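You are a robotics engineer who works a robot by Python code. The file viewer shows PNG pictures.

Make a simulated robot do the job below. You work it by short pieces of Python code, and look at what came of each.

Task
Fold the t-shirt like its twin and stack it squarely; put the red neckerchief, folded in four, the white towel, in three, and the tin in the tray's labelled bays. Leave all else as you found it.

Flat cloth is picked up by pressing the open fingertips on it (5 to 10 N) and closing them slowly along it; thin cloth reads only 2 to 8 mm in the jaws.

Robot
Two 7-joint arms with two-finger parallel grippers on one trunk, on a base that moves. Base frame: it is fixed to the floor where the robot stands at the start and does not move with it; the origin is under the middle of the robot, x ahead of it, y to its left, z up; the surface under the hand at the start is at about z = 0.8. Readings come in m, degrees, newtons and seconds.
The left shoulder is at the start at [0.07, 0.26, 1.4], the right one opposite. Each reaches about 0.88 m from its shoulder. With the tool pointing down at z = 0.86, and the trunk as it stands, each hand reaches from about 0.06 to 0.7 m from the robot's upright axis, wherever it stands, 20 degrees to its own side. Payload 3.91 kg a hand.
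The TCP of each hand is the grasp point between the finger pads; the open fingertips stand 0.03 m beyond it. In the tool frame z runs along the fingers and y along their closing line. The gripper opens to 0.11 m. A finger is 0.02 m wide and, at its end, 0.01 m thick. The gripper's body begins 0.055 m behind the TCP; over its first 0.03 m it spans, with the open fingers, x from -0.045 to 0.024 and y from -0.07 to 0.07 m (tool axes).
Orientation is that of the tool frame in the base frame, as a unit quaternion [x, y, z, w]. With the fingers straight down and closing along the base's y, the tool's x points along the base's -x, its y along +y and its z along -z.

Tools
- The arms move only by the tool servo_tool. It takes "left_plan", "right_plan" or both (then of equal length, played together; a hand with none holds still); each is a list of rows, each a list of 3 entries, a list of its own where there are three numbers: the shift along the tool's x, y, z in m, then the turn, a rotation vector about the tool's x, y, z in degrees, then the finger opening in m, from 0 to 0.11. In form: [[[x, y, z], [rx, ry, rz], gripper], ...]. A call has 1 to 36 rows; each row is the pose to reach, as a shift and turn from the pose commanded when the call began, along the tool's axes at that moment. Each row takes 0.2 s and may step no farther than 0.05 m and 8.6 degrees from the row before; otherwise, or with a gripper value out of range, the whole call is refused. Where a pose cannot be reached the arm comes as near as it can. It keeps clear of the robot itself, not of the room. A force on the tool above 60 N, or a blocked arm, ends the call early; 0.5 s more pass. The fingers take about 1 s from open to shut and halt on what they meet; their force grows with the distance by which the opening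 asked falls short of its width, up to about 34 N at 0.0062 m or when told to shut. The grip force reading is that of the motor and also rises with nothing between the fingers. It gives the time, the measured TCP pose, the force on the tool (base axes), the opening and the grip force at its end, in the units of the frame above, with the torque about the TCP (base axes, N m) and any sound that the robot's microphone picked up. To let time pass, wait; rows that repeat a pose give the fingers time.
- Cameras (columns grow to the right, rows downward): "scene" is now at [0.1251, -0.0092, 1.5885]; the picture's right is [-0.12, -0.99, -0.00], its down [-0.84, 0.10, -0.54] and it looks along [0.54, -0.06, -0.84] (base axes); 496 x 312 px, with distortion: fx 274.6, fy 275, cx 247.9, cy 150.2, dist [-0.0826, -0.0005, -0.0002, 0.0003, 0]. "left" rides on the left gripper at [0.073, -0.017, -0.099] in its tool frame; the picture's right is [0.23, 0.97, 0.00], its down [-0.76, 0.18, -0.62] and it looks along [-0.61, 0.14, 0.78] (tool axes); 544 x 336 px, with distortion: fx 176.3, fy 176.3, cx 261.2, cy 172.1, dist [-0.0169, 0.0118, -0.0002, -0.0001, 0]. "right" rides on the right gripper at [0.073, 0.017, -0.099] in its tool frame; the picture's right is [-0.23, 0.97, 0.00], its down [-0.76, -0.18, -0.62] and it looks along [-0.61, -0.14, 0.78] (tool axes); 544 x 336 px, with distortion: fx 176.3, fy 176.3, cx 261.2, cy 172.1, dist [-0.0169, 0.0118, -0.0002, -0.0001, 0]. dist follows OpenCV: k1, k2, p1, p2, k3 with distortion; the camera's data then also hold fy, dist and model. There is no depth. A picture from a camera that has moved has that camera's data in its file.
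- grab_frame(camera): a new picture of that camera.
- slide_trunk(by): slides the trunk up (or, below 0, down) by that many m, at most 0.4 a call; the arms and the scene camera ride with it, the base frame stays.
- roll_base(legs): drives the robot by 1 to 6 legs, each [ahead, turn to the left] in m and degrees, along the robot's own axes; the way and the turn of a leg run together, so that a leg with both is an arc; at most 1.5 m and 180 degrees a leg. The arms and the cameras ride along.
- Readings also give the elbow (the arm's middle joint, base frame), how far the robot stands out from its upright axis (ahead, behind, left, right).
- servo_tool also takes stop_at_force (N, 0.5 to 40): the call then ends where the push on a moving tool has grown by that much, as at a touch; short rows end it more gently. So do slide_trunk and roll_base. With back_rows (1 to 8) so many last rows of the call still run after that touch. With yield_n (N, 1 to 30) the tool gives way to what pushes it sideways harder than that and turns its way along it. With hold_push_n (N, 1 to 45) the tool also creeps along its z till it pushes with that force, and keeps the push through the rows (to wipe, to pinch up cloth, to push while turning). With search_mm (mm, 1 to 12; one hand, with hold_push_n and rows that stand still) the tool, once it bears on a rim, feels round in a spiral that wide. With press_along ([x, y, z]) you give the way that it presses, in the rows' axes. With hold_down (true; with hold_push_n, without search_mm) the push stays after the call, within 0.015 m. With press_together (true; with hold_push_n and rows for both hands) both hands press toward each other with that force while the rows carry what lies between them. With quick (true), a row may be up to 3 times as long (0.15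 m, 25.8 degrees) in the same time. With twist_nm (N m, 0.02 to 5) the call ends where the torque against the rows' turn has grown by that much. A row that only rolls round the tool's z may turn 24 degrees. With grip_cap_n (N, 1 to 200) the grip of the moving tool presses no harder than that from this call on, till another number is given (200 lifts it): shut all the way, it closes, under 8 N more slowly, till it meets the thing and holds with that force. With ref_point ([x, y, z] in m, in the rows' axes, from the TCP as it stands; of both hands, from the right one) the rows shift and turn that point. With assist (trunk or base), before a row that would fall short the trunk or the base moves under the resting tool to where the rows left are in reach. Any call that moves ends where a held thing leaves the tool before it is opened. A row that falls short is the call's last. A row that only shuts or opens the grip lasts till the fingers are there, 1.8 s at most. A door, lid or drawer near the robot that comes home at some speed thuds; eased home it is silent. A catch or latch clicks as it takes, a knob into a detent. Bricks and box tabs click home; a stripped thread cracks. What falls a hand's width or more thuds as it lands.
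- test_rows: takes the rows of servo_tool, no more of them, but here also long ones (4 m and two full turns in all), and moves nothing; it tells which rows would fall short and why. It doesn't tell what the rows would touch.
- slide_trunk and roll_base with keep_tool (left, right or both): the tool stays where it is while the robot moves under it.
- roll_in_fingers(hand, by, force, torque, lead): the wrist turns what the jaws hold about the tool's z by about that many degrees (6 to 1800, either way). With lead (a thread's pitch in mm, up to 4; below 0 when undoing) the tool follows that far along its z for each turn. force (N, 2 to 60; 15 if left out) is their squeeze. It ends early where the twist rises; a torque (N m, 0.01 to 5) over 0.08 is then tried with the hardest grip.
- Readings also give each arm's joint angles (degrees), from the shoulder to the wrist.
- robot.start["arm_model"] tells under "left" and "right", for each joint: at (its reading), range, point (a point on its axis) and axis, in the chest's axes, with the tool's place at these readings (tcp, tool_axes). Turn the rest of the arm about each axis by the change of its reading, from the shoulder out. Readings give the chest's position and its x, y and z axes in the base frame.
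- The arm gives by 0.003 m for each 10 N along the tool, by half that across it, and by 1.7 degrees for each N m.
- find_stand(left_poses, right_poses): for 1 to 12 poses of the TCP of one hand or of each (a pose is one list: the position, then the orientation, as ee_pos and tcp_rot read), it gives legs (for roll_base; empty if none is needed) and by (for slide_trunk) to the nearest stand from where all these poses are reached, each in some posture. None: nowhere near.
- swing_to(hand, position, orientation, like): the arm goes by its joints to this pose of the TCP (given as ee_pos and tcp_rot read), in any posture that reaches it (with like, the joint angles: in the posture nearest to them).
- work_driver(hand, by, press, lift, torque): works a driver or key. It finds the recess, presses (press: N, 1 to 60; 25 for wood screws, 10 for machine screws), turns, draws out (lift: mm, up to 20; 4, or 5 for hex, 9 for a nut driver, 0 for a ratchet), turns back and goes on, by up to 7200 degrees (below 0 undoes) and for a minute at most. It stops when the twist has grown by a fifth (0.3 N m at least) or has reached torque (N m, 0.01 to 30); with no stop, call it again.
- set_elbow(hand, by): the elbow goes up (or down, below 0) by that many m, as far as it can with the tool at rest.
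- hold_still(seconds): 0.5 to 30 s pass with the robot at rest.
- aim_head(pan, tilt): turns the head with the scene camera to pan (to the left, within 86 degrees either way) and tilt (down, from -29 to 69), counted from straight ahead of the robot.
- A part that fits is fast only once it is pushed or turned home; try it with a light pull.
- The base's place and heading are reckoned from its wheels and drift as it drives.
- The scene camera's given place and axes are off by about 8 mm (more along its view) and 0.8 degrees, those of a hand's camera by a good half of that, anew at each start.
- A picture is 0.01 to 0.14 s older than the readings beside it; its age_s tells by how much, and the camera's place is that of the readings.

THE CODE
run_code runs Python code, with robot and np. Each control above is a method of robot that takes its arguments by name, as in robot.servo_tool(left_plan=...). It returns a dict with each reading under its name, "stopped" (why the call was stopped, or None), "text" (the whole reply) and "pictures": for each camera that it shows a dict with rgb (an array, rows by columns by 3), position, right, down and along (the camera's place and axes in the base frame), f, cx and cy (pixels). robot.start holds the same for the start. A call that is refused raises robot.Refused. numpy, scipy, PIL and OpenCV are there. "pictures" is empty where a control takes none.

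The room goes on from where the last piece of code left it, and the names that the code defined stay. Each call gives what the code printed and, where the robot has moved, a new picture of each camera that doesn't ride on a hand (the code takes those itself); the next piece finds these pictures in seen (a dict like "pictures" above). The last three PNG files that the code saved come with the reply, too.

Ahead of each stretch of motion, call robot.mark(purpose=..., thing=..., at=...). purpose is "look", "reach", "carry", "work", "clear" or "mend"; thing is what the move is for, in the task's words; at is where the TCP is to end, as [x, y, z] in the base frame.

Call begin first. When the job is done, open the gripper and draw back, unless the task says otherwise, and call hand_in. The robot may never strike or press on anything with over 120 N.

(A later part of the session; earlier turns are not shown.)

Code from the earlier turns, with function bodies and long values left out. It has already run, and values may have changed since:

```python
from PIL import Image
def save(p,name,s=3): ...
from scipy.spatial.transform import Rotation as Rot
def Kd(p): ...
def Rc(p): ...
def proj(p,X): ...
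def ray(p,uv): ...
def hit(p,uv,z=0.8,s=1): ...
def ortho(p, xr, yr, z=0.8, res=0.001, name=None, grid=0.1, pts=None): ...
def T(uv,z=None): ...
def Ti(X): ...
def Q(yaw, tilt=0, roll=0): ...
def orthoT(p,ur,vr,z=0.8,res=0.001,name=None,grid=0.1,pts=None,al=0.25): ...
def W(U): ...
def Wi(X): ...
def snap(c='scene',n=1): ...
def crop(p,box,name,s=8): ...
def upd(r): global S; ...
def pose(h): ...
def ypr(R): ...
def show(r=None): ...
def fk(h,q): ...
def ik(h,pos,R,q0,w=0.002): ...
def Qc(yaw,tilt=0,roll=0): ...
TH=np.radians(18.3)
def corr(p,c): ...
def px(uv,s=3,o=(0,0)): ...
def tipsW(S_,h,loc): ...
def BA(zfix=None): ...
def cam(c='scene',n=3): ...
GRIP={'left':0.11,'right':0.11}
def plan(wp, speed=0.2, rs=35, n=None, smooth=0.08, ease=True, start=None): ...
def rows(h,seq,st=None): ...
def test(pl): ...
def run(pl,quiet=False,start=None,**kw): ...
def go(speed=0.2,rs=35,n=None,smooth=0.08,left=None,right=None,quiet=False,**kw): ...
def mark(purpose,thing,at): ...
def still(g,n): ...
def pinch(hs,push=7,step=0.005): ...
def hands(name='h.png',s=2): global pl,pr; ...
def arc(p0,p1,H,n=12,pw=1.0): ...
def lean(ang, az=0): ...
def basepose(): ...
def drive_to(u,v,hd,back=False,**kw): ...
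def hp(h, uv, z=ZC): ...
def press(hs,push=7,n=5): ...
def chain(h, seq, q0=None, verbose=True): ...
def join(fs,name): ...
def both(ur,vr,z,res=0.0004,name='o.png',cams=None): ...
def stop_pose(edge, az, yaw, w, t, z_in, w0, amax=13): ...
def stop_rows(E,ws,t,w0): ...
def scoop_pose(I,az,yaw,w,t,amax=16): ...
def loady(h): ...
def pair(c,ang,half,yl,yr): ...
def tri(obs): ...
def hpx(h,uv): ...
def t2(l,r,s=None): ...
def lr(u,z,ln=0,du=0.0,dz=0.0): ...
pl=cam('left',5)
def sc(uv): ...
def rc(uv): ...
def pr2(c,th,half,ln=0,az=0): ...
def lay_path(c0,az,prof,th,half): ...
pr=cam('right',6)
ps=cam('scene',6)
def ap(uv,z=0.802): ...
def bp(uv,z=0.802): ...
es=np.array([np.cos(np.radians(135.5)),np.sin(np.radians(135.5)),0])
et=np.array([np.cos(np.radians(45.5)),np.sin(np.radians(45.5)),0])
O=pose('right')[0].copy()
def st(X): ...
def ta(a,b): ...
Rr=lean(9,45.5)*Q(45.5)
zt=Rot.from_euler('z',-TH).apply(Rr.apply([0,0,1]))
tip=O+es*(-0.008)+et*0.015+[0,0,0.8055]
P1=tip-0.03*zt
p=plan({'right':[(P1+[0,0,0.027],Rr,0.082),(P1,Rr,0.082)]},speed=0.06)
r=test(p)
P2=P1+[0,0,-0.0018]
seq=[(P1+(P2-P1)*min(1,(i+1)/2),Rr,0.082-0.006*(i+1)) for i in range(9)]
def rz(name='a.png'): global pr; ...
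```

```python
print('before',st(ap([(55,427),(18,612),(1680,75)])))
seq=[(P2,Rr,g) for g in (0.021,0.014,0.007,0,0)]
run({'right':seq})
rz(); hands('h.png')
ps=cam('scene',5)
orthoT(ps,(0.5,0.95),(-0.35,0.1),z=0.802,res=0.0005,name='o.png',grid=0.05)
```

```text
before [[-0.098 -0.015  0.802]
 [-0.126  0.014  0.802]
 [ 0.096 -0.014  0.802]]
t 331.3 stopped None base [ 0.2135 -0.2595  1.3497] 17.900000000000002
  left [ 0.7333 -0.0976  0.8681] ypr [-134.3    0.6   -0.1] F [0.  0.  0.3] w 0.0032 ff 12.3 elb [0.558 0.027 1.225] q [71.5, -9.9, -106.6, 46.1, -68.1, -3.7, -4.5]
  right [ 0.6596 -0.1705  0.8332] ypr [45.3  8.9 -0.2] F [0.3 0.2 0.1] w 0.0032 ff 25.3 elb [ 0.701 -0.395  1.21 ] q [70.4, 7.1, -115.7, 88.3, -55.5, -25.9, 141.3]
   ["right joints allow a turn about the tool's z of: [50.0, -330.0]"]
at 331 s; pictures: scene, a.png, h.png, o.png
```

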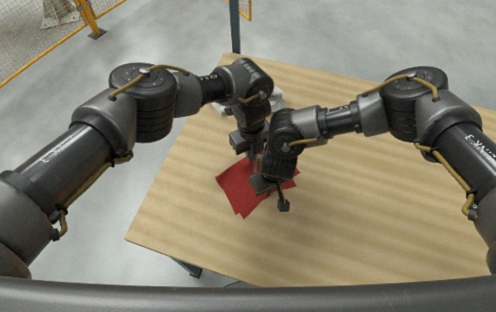

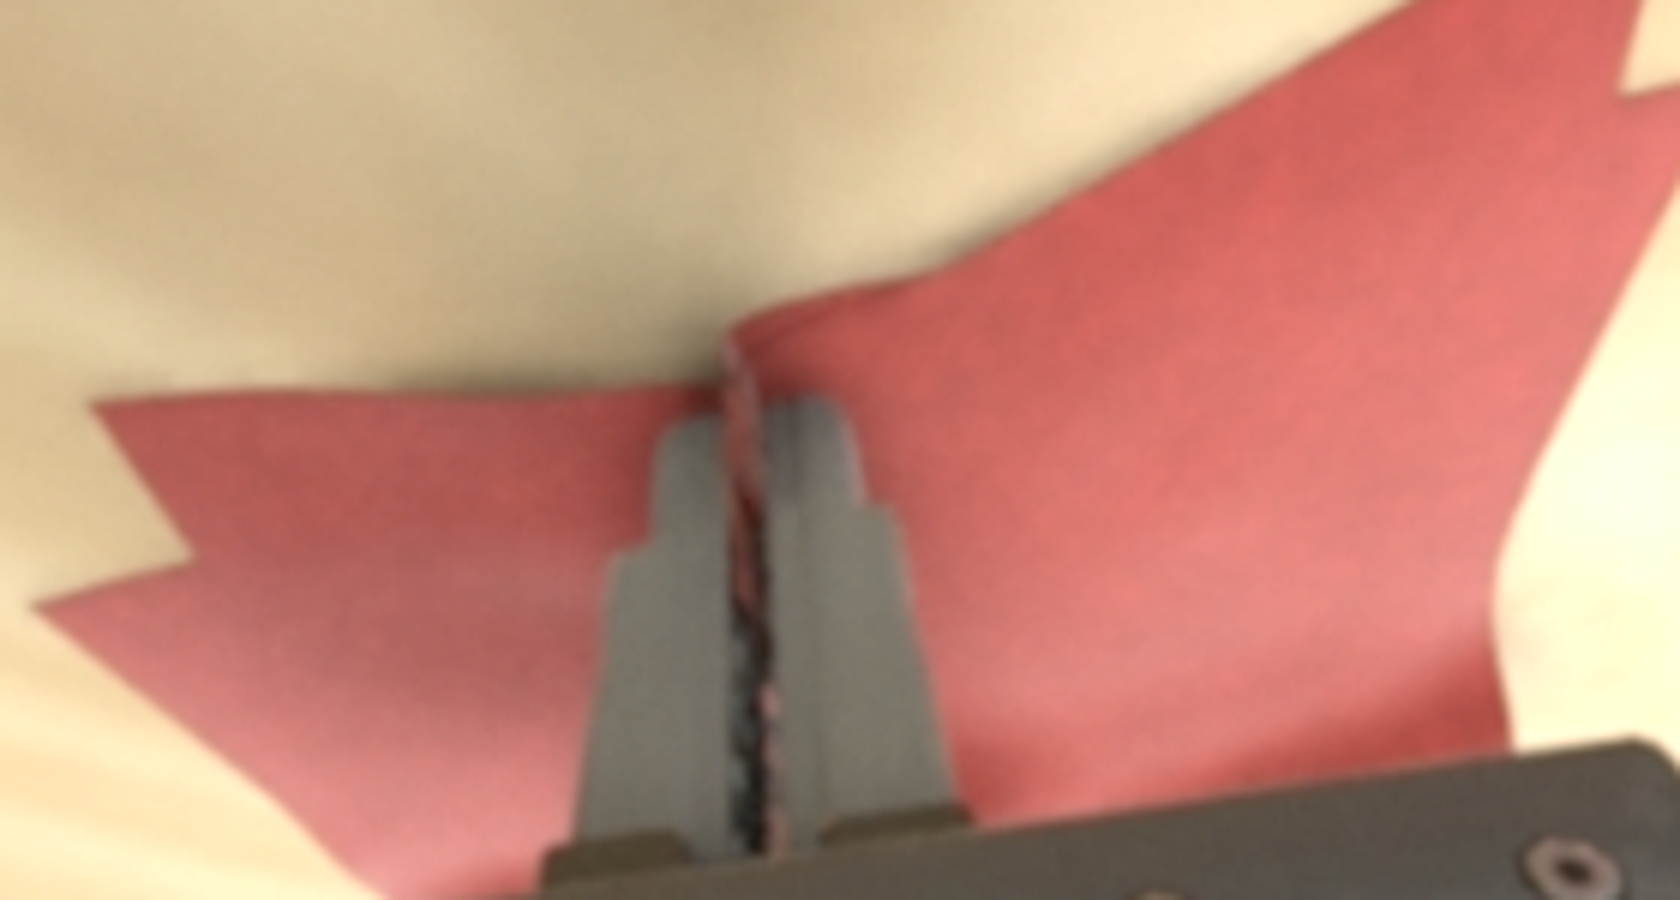

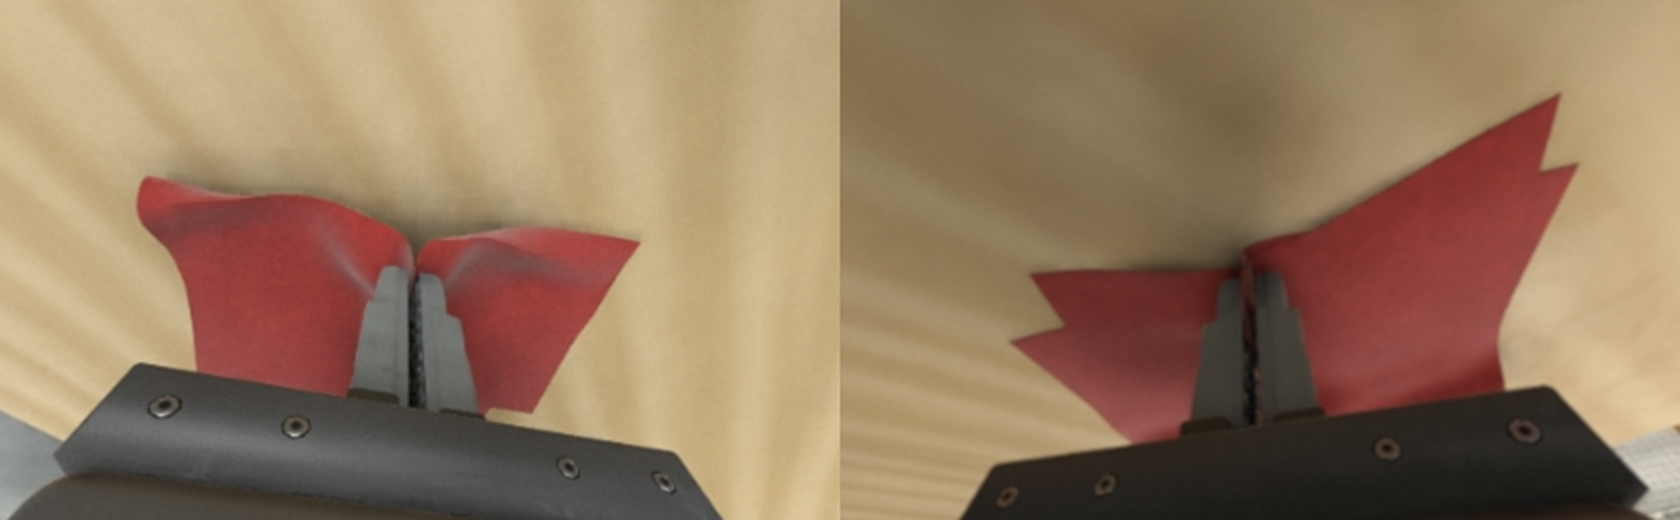

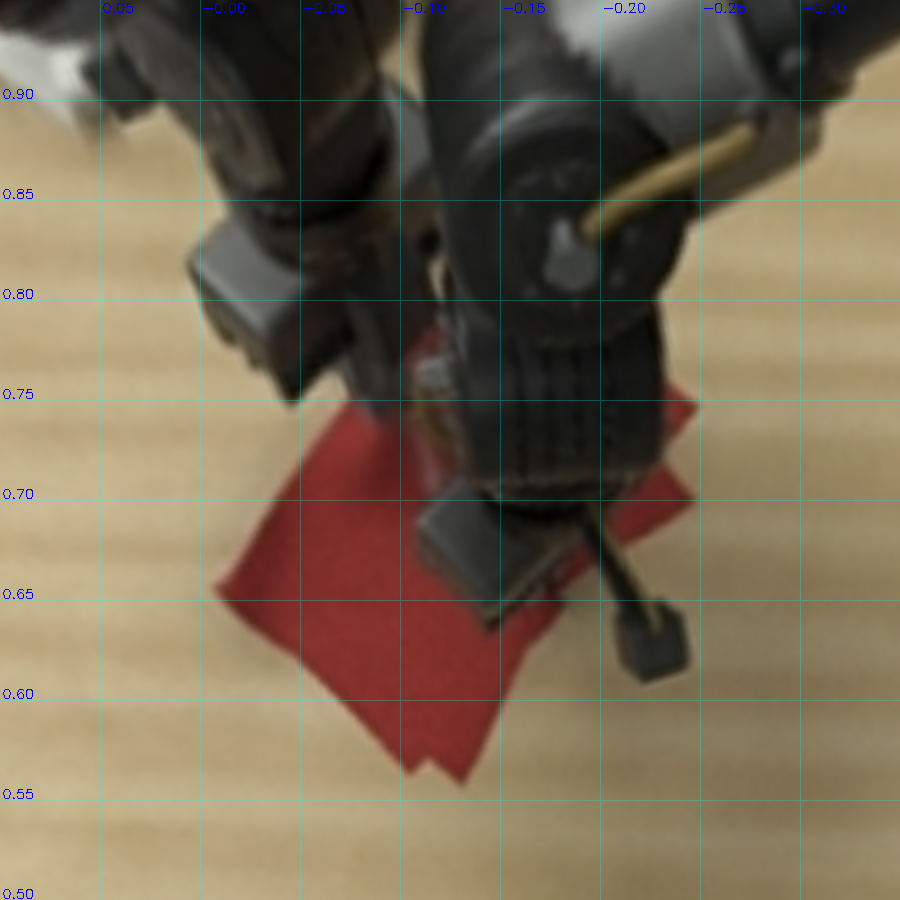

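```python
print(st(hp('right',[(1031,274),(1011,341),(1560,93),(1579,163)],0.802)))
Rr2=lean(3,45.5)*Q(45.5); zt=Rot.from_euler('z',-TH).apply(Rr2.apply([0,0,1]))
tip=O+es*(-0.008)+et*0.014+[0,0,0.8025]; P3=tip-0.03*zt
RL=lean(3,225.5)*Q(-134.4); zl=Rot.from_euler('z',-TH).apply(RL.apply([0,0,1]))
PL=O+es*(-0.010)+et*0.114+[0,0,0.8035]-0.03*zl
p=plan({'left':[(PL,RL,0)],'right':[(P3,Rr2,0)]},speed=0.05)
r=test(p)
if 'every row' in r['text']:
    mark('mend','red neckerchief',P3)
    run(p)
    n=10
    r=upd(robot.servo_tool(left_plan=still(0,4)+[[[0,0,0],[0,0,0],float(0.004+0.036*(i+1)/n)] for i in range(n)],right_plan=still(0,4)+[[[0,0,0],[0,0,0],float(0.004+0.066*(i+1)/n)] for i in range(n)],hold_push_n=4))
    GRIP['left']=0.04; GRIP['right']=0.07
    show(); hands('h.png')
```

```text
[[-0.09  -0.017  0.802]
 [-0.124  0.013  0.802]
 [ 0.087 -0.034  0.802]
 [ 0.101 -0.011  0.802]]
test 6 every row is in reach
t 332.9 stopped None base [ 0.2129 -0.2593  1.3498] 17.900000000000002
  left [ 0.7344 -0.0969  0.834 ] ypr [-134.3    2.5   -0.2] F [-0.   0.2  1.3] w 0.0034 ff 12.3 elb [ 0.549 -0.005  1.203] q [67.6, -14.4, -110.5, 32.4, -64.7, 2.5, -11.6]
  right [ 0.6607 -0.1685  0.8329] ypr [45.8  3.3 -0.1] F [0.3 0.  2.2] w 0.0032 ff 25.3 elb [ 0.697 -0.38   1.212] q [70.7, 4.7, -114.8, 82.9, -59.4, -18.5, 139.9]
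   ["left joints allow a turn about the tool's z of: [20.0, -150.0]", "right joints allow a turn about the tool's z of: [40.0, -330.0]"]
t 347.8 stopped None base [ 0.2126 -0.2597  1.3498] 17.900000000000002
  left [ 0.7346 -0.0971  0.8318] ypr [-134.7    2.6    0.1] F [-0.4  0.3  5.1] w 0.0403 ff 0.0 elb [ 0.549 -0.006  1.201] q [67.3, -14.5, -110.5, 31.7, -64.4, 2.6, -12.4]
  right [ 0.66   -0.1688  0.8322] ypr [45.5  3.1  0.1] F [0.8 0.2 2.9] w 0.0699 ff 0.1 elb [ 0.697 -0.38   1.209] q [70.2, 4.9, -114.1, 82.5, -59.8, -18.6, 139.5]
   ["left joints allow a turn about the tool's z of: [20.0, -260.0]", "right joints allow a turn about the tool's z of: [40.0, -170.0]"]
at 348 s; pictures: scene, h.png
```

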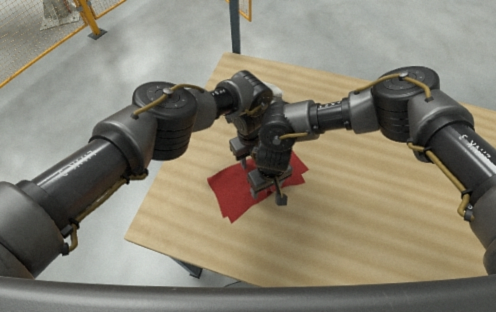

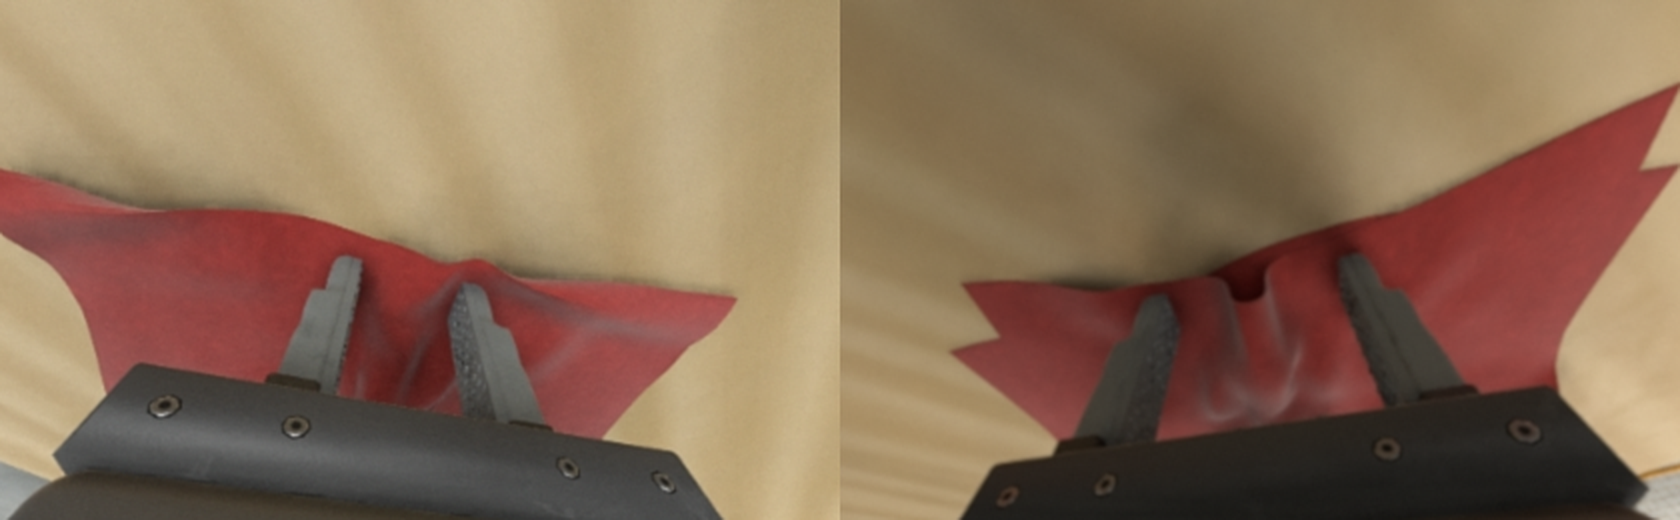

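```python
print(st(hp('right',[(962,284),(951,351),(1680,84),(1680,164)],0.802)))
n=5
r=upd(robot.servo_tool(left_plan=[[[0,0,0],[0,0,0],float(0.04+0.02*(i+1)/n)] for i in range(n)],right_plan=[[[0,0,0],[0,0,0],float(0.07+0.04*(i+1)/n)] for i in range(n)],hold_push_n=4))
GRIP['left']=0.06; GRIP['right']=0.11
show()
def hands2(name='h.png'):
    global pl,pr
    pl=cam('left');pr=cam('right')
    im=np.concatenate([pl['rgb'][:260],pr['rgb'][:260]],0)
    Image.fromarray(im).resize((im.shape[1]*3,im.shape[0]*3),Image.LANCZOS).save(name)
def hq(h,uv,z=0.802):
    uv=np.atleast_2d(np.array(uv,float)).copy()
    if h=='right': uv[:,1]-=780
    return Wi(hit(pl if h=='left' else pr,(uv+0.5)/3-0.5,z=z,s=1))
hands2()
```

```text
[[-0.12  -0.02   0.802]
 [-0.152  0.009  0.802]
 [ 0.123 -0.028  0.802]
 [ 0.135 -0.004  0.802]]
t 349.1 stopped None base [ 0.2128 -0.2596  1.3497] 17.900000000000002
  left [ 0.7346 -0.0969  0.8319] ypr [-134.1    2.5    0.1] F [-0.5  0.6  3.8] w 0.0598 ff 0.1 elb [ 0.548 -0.006  1.201] q [67.3, -14.5, -110.3, 31.7, -64.5, 2.4, -12.1]
  right [ 0.66   -0.1688  0.8321] ypr [45.5  3.1  0.1] F [0.2 0.2 3.4] w 0.1096 ff 0.1 elb [ 0.697 -0.381  1.209] q [70.1, 5.0, -114.0, 82.6, -59.9, -18.7, 139.6]
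   ["left joints allow a turn about the tool's z of: [20.0, -260.0]", "right joints allow a turn about the tool's z of: [40.0, -170.0]"]
at 349 s; pictures: scene, h.png
```

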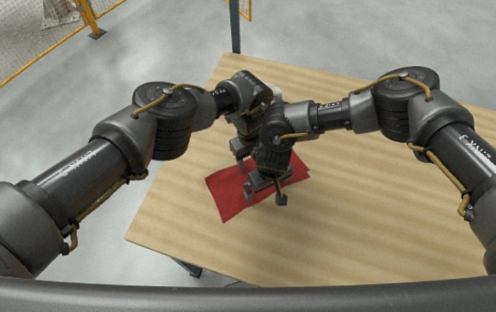

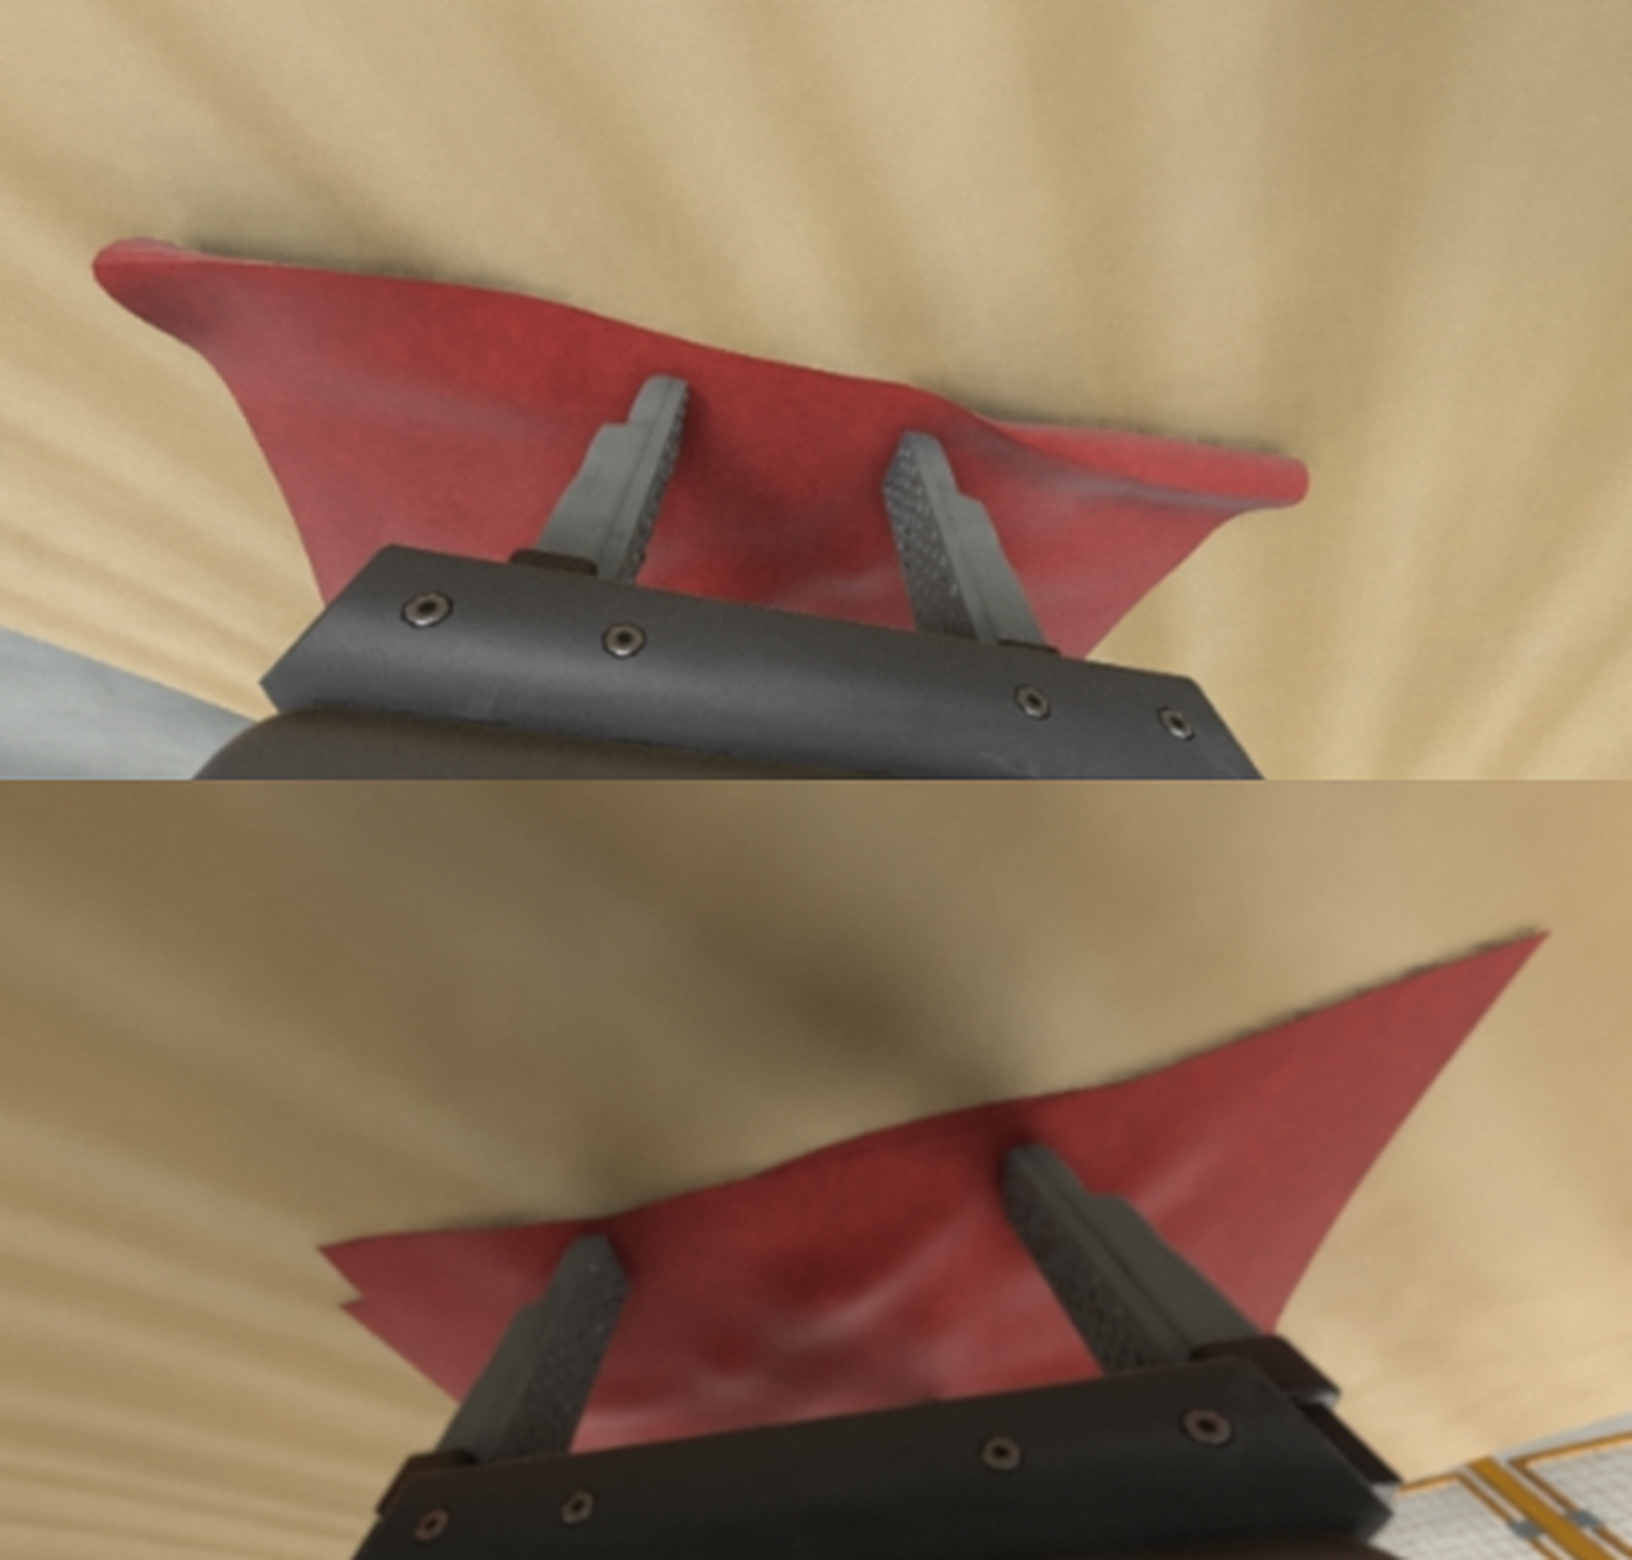

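```python
print(st(hq('right',[(318,1247),(342,1306),(1550,931),(620,1213),(870,1135),(1100,1087)])))
print(st(hq('left',[(95,265),(140,240),(1307,480),(1300,462)],0.812)),st(hq('left',[(700,345),(850,378),(320,600),(1090,655)],0.803)))
ps=cam('scene',5)
orthoT(ps,(0.48,0.93),(-0.37,0.08),z=0.802,res=0.0005,name='o.png',grid=0.05)
print(st(pose('left')[0]),st(pose('right')[0]))
```

```text
[[-0.142 -0.012  0.802]
 [-0.153  0.009  0.802]
 [ 0.144 -0.018  0.802]
 [-0.055 -0.002  0.802]
 [ 0.013 -0.009  0.802]
 [ 0.067 -0.008  0.802]]
[[ 0.142  0.126  0.812]
 [ 0.131  0.134  0.812]
 [-0.145  0.142  0.812]
 [-0.138  0.147  0.812]] [[ 0.019  0.136  0.803]
 [-0.019  0.136  0.803]
 [ 0.143  0.004  0.803]
 [-0.149  0.047  0.803]]
[[-0.01   0.116  0.832]] [[-0.007  0.012  0.832]]
at 349 s; pictures: o.png
```

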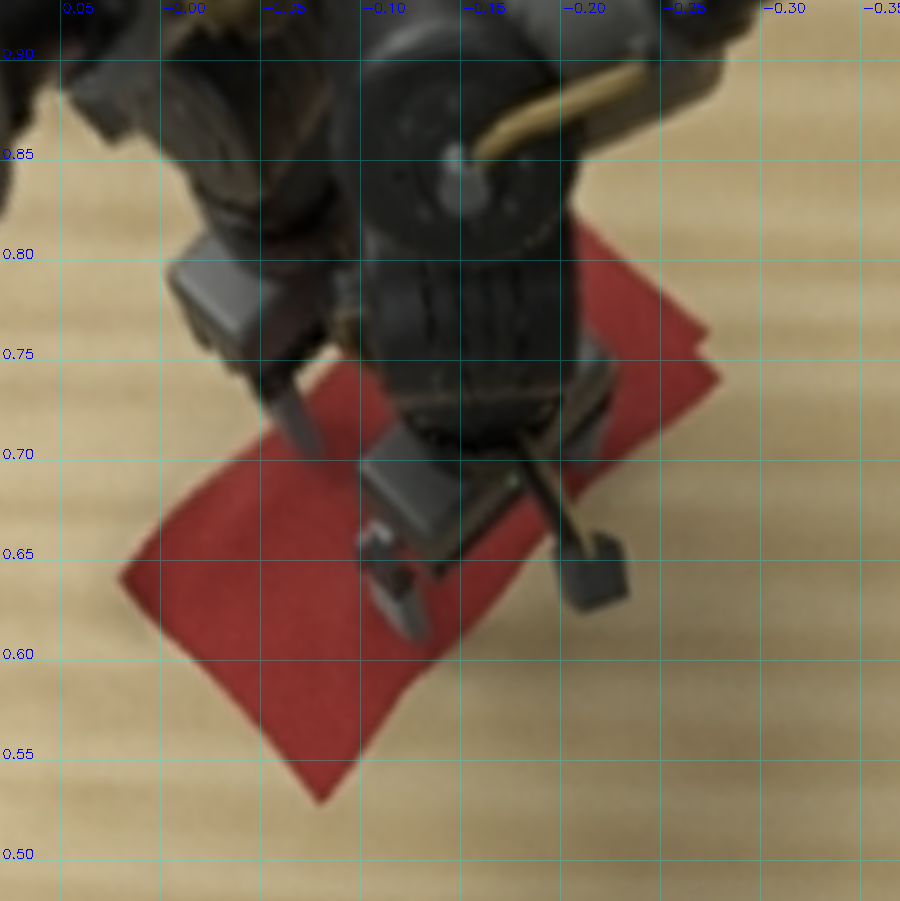

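```python
th2=48.0
Rr2=lean(2,th2)*Q(th2); RL=lean(2,th2+180)*Q(th2-180)
def zax(R): return Rot.from_euler('z',-TH).apply(R.apply([0,0,1]))
PR=O+es*(-0.0045)+et*0.018+[0,0,0.8025]-0.03*zax(Rr2)
PL=O+es*(0.001)+et*0.120+[0,0,0.8025]-0.03*zax(RL)
up=np.array([0,0,1.])
pL0,pR0=pose('left')[0],pose('right')[0]
p=plan({'left':[(pL0+up*0.012,None,0.06),(PL+up*0.012,RL,0.068)],'right':[(pR0+up*0.012,None,0.11),(PR+up*0.012,Rr2,0.068)]},speed=0.05,smooth=0.03)
r=test(p)
if 'every row' in r['text']:
    mark('reach','red neckerchief',PR)
    run(p); hands2()
```

```text
test 6 every row is in reach
t 350.7 stopped None base [ 0.2136 -0.2593  1.3498] 17.900000000000002
  left [ 0.7313 -0.0851  0.8426] ypr [-132.5    2.5    0. ] F [ 0.2 -0.1  0.2] w 0.0672 ff 0.0 elb [0.552 0.024 1.208] q [68.7, -10.0, -107.1, 39.9, -65.9, -1.3, -8.2]
  right [ 0.6618 -0.1631  0.843 ] ypr [48.2  2.1 -0.1] F [ 0.2  0.  -0.2] w 0.0674 ff 0.0 elb [ 0.698 -0.374  1.217] q [71.4, 4.0, -113.5, 82.3, -61.7, -16.8, 137.8]
   ["left joints allow a turn about the tool's z of: [30.0, -150.0]", "right joints allow a turn about the tool's z of: [40.0, -170.0]"]
at 351 s; pictures: scene, h.png
```

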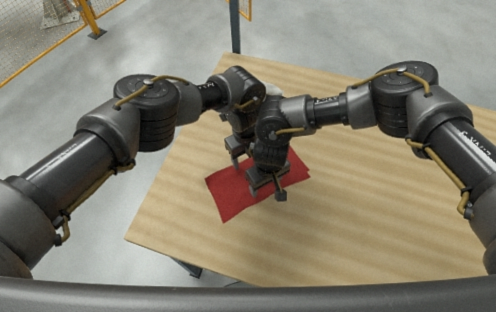

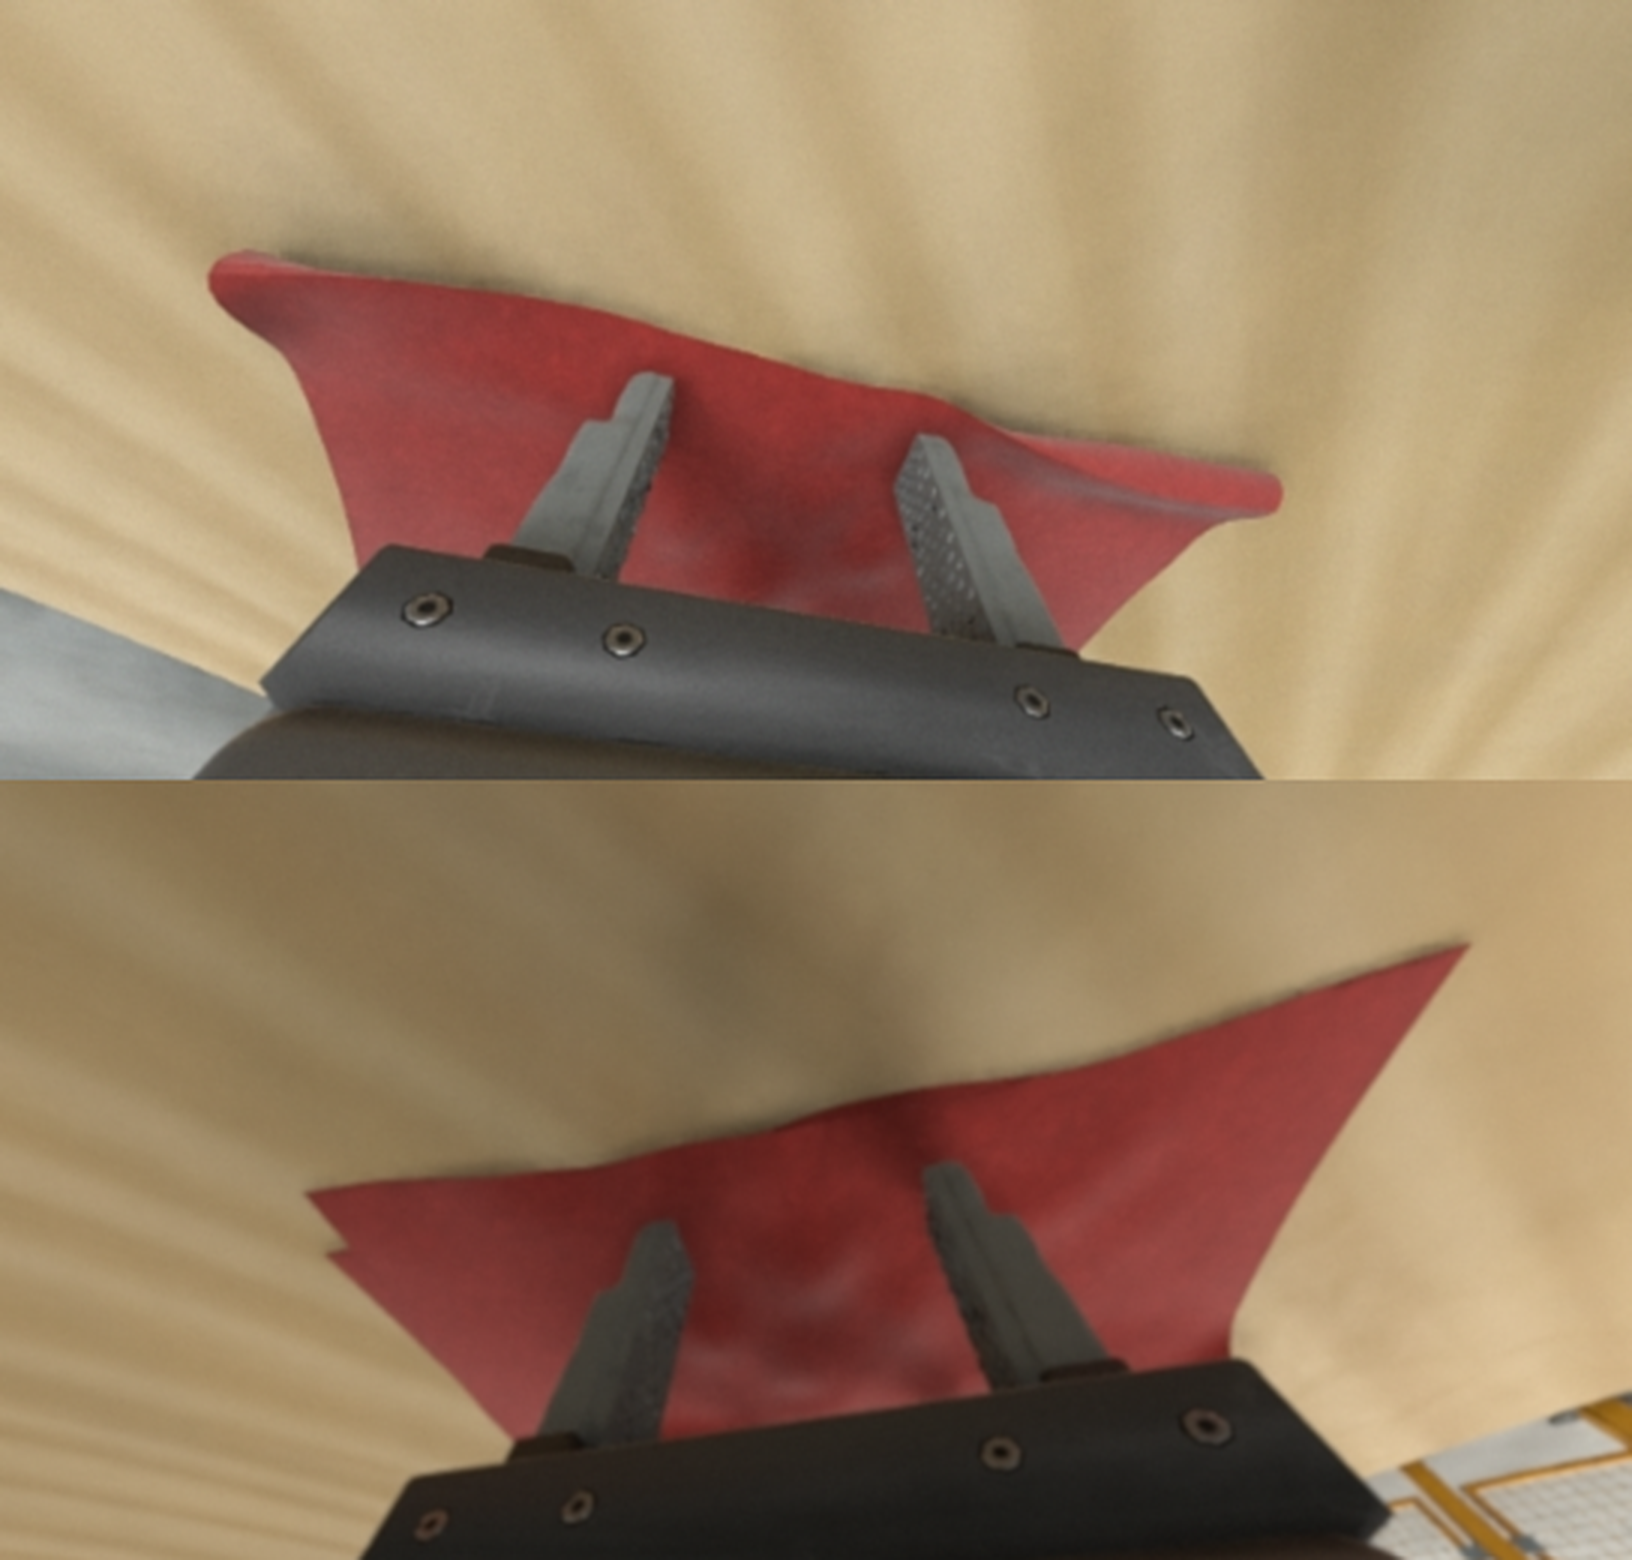

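```python
go(left=[(PL,RL,0.068)],right=[(PR,Rr2,0.068)],speed=0.05,quiet=True)
gs=[0.068,0.068,0.068,0.062,0.056,0.050,0.044,0.038,0.032,0.026]
pp=[[[0,0,0],[0,0,0],g] for g in gs]
r=upd(robot.servo_tool(left_plan=pp,right_plan=pp,hold_push_n=5))
GRIP['left']=GRIP['right']=0.026
show(); hands2()
```

```text
t 355.8 stopped None base [ 0.2125 -0.2598  1.3498] 17.900000000000002
  left [ 0.7301 -0.0853  0.8317] ypr [-132.     1.5    0.1] F [-0.2 -0.   4.9] w 0.0252 ff 0.0 elb [0.548 0.017 1.2  ] q [67.4, -10.8, -108.0, 37.9, -64.7, -2.0, -8.5]
  right [ 0.662  -0.1634  0.8321] ypr [48.   1.9 -0. ] F [0.3 0.4 4.9] w 0.0248 ff 0.1 elb [ 0.694 -0.372  1.209] q [70.1, 3.6, -113.6, 79.9, -60.8, -16.6, 136.3]
   ["left joints allow a turn about the tool's z of: [20.0, -150.0]", "right joints allow a turn about the tool's z of: [50.0, -170.0]"]
at 356 s; pictures: scene, h.png
```

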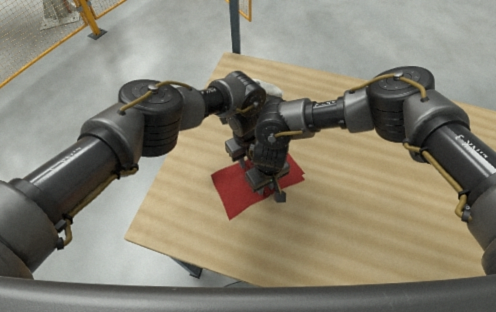

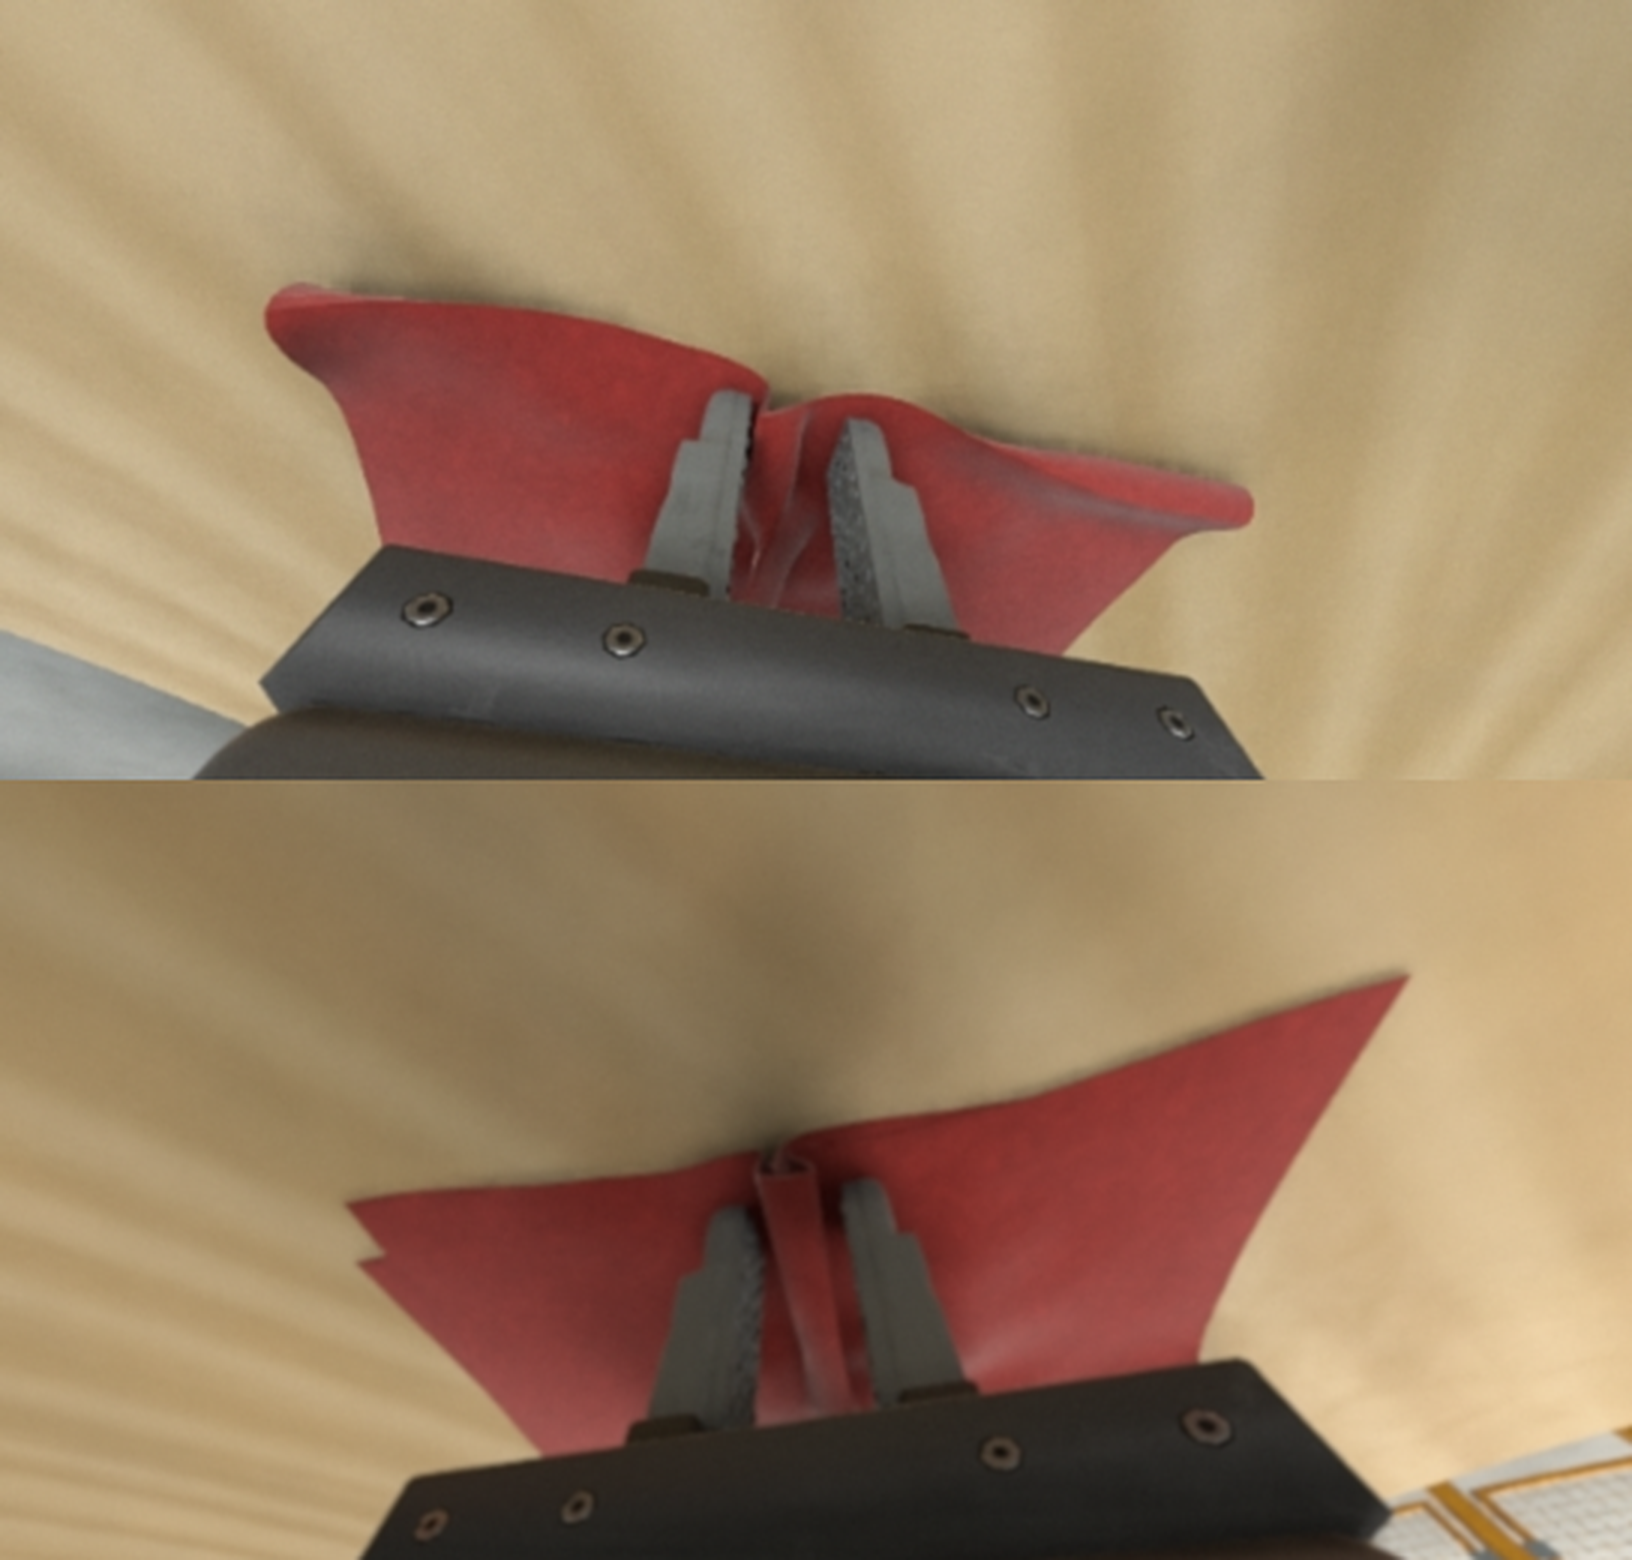

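```python
gs=[0.019,0.013,0.006,0,0]
pp=[[[0,0,0],[0,0,0],g] for g in gs]
r=upd(robot.servo_tool(left_plan=pp,right_plan=pp,hold_push_n=4))
GRIP['left']=GRIP['right']=0.0
show(); hands2('h0.png')
pL0,pR0=pose('left')[0],pose('right')[0]
p=plan({'left':[(pL0+up*0.06,RL,0)],'right':[(pR0+up*0.06,Rr2,0)]},speed=0.06)
r=test(p)
if 'every row' in r['text']:
    mark('work','red neckerchief',pR0+up*0.15)
    run(p); hands2()
```

```text
t 358.3 stopped None base [ 0.2126 -0.2595  1.3497] 17.900000000000002
  left [ 0.73   -0.0858  0.8323] ypr [-132.1    2.    -0.2] F [-1.   0.5  5.9] w 0.0086 ff 24.8 elb [0.549 0.015 1.201] q [67.4, -11.2, -108.0, 37.0, -65.0, -1.2, -8.9]
  right [ 0.662  -0.1638  0.8327] ypr [48.   2.   0.1] F [0.4 1.1 2.5] w 0.0113 ff 28.6 elb [ 0.695 -0.374  1.209] q [70.1, 3.9, -113.5, 80.3, -60.8, -16.9, 136.3]
   ["left joints allow a turn about the tool's z of: [20.0, -150.0]", "right joints allow a turn about the tool's z of: [50.0, -170.0]"]
test 8 every row is in reach
t 360.4 stopped None base [ 0.2135 -0.2594  1.3498] 17.900000000000002
  left [ 0.7303 -0.0854  0.8905] ypr [-131.6    2.    -0.1] F [0.  0.1 0. ] w 0.0032 ff 6.8 elb [0.559 0.052 1.234] q [73.0, -6.1, -102.2, 51.5, -71.6, -5.0, -1.2]
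  right [ 0.6621 -0.1642  0.8918] ypr [48.   2.   0.1] F [ 0.3  0.2 -0.3] w 0.0111 ff 27.9 elb [ 0.709 -0.381  1.244] q [75.4, 5.8, -109.1, 89.3, -68.0, -15.8, 143.0]
   ["left joints allow a turn about the tool's z of: [30.0, -150.0]", "right joints allow a turn about the tool's z of: [30.0, -170.0]"]
at 361 s; pictures: scene, h0.png, h.png
```

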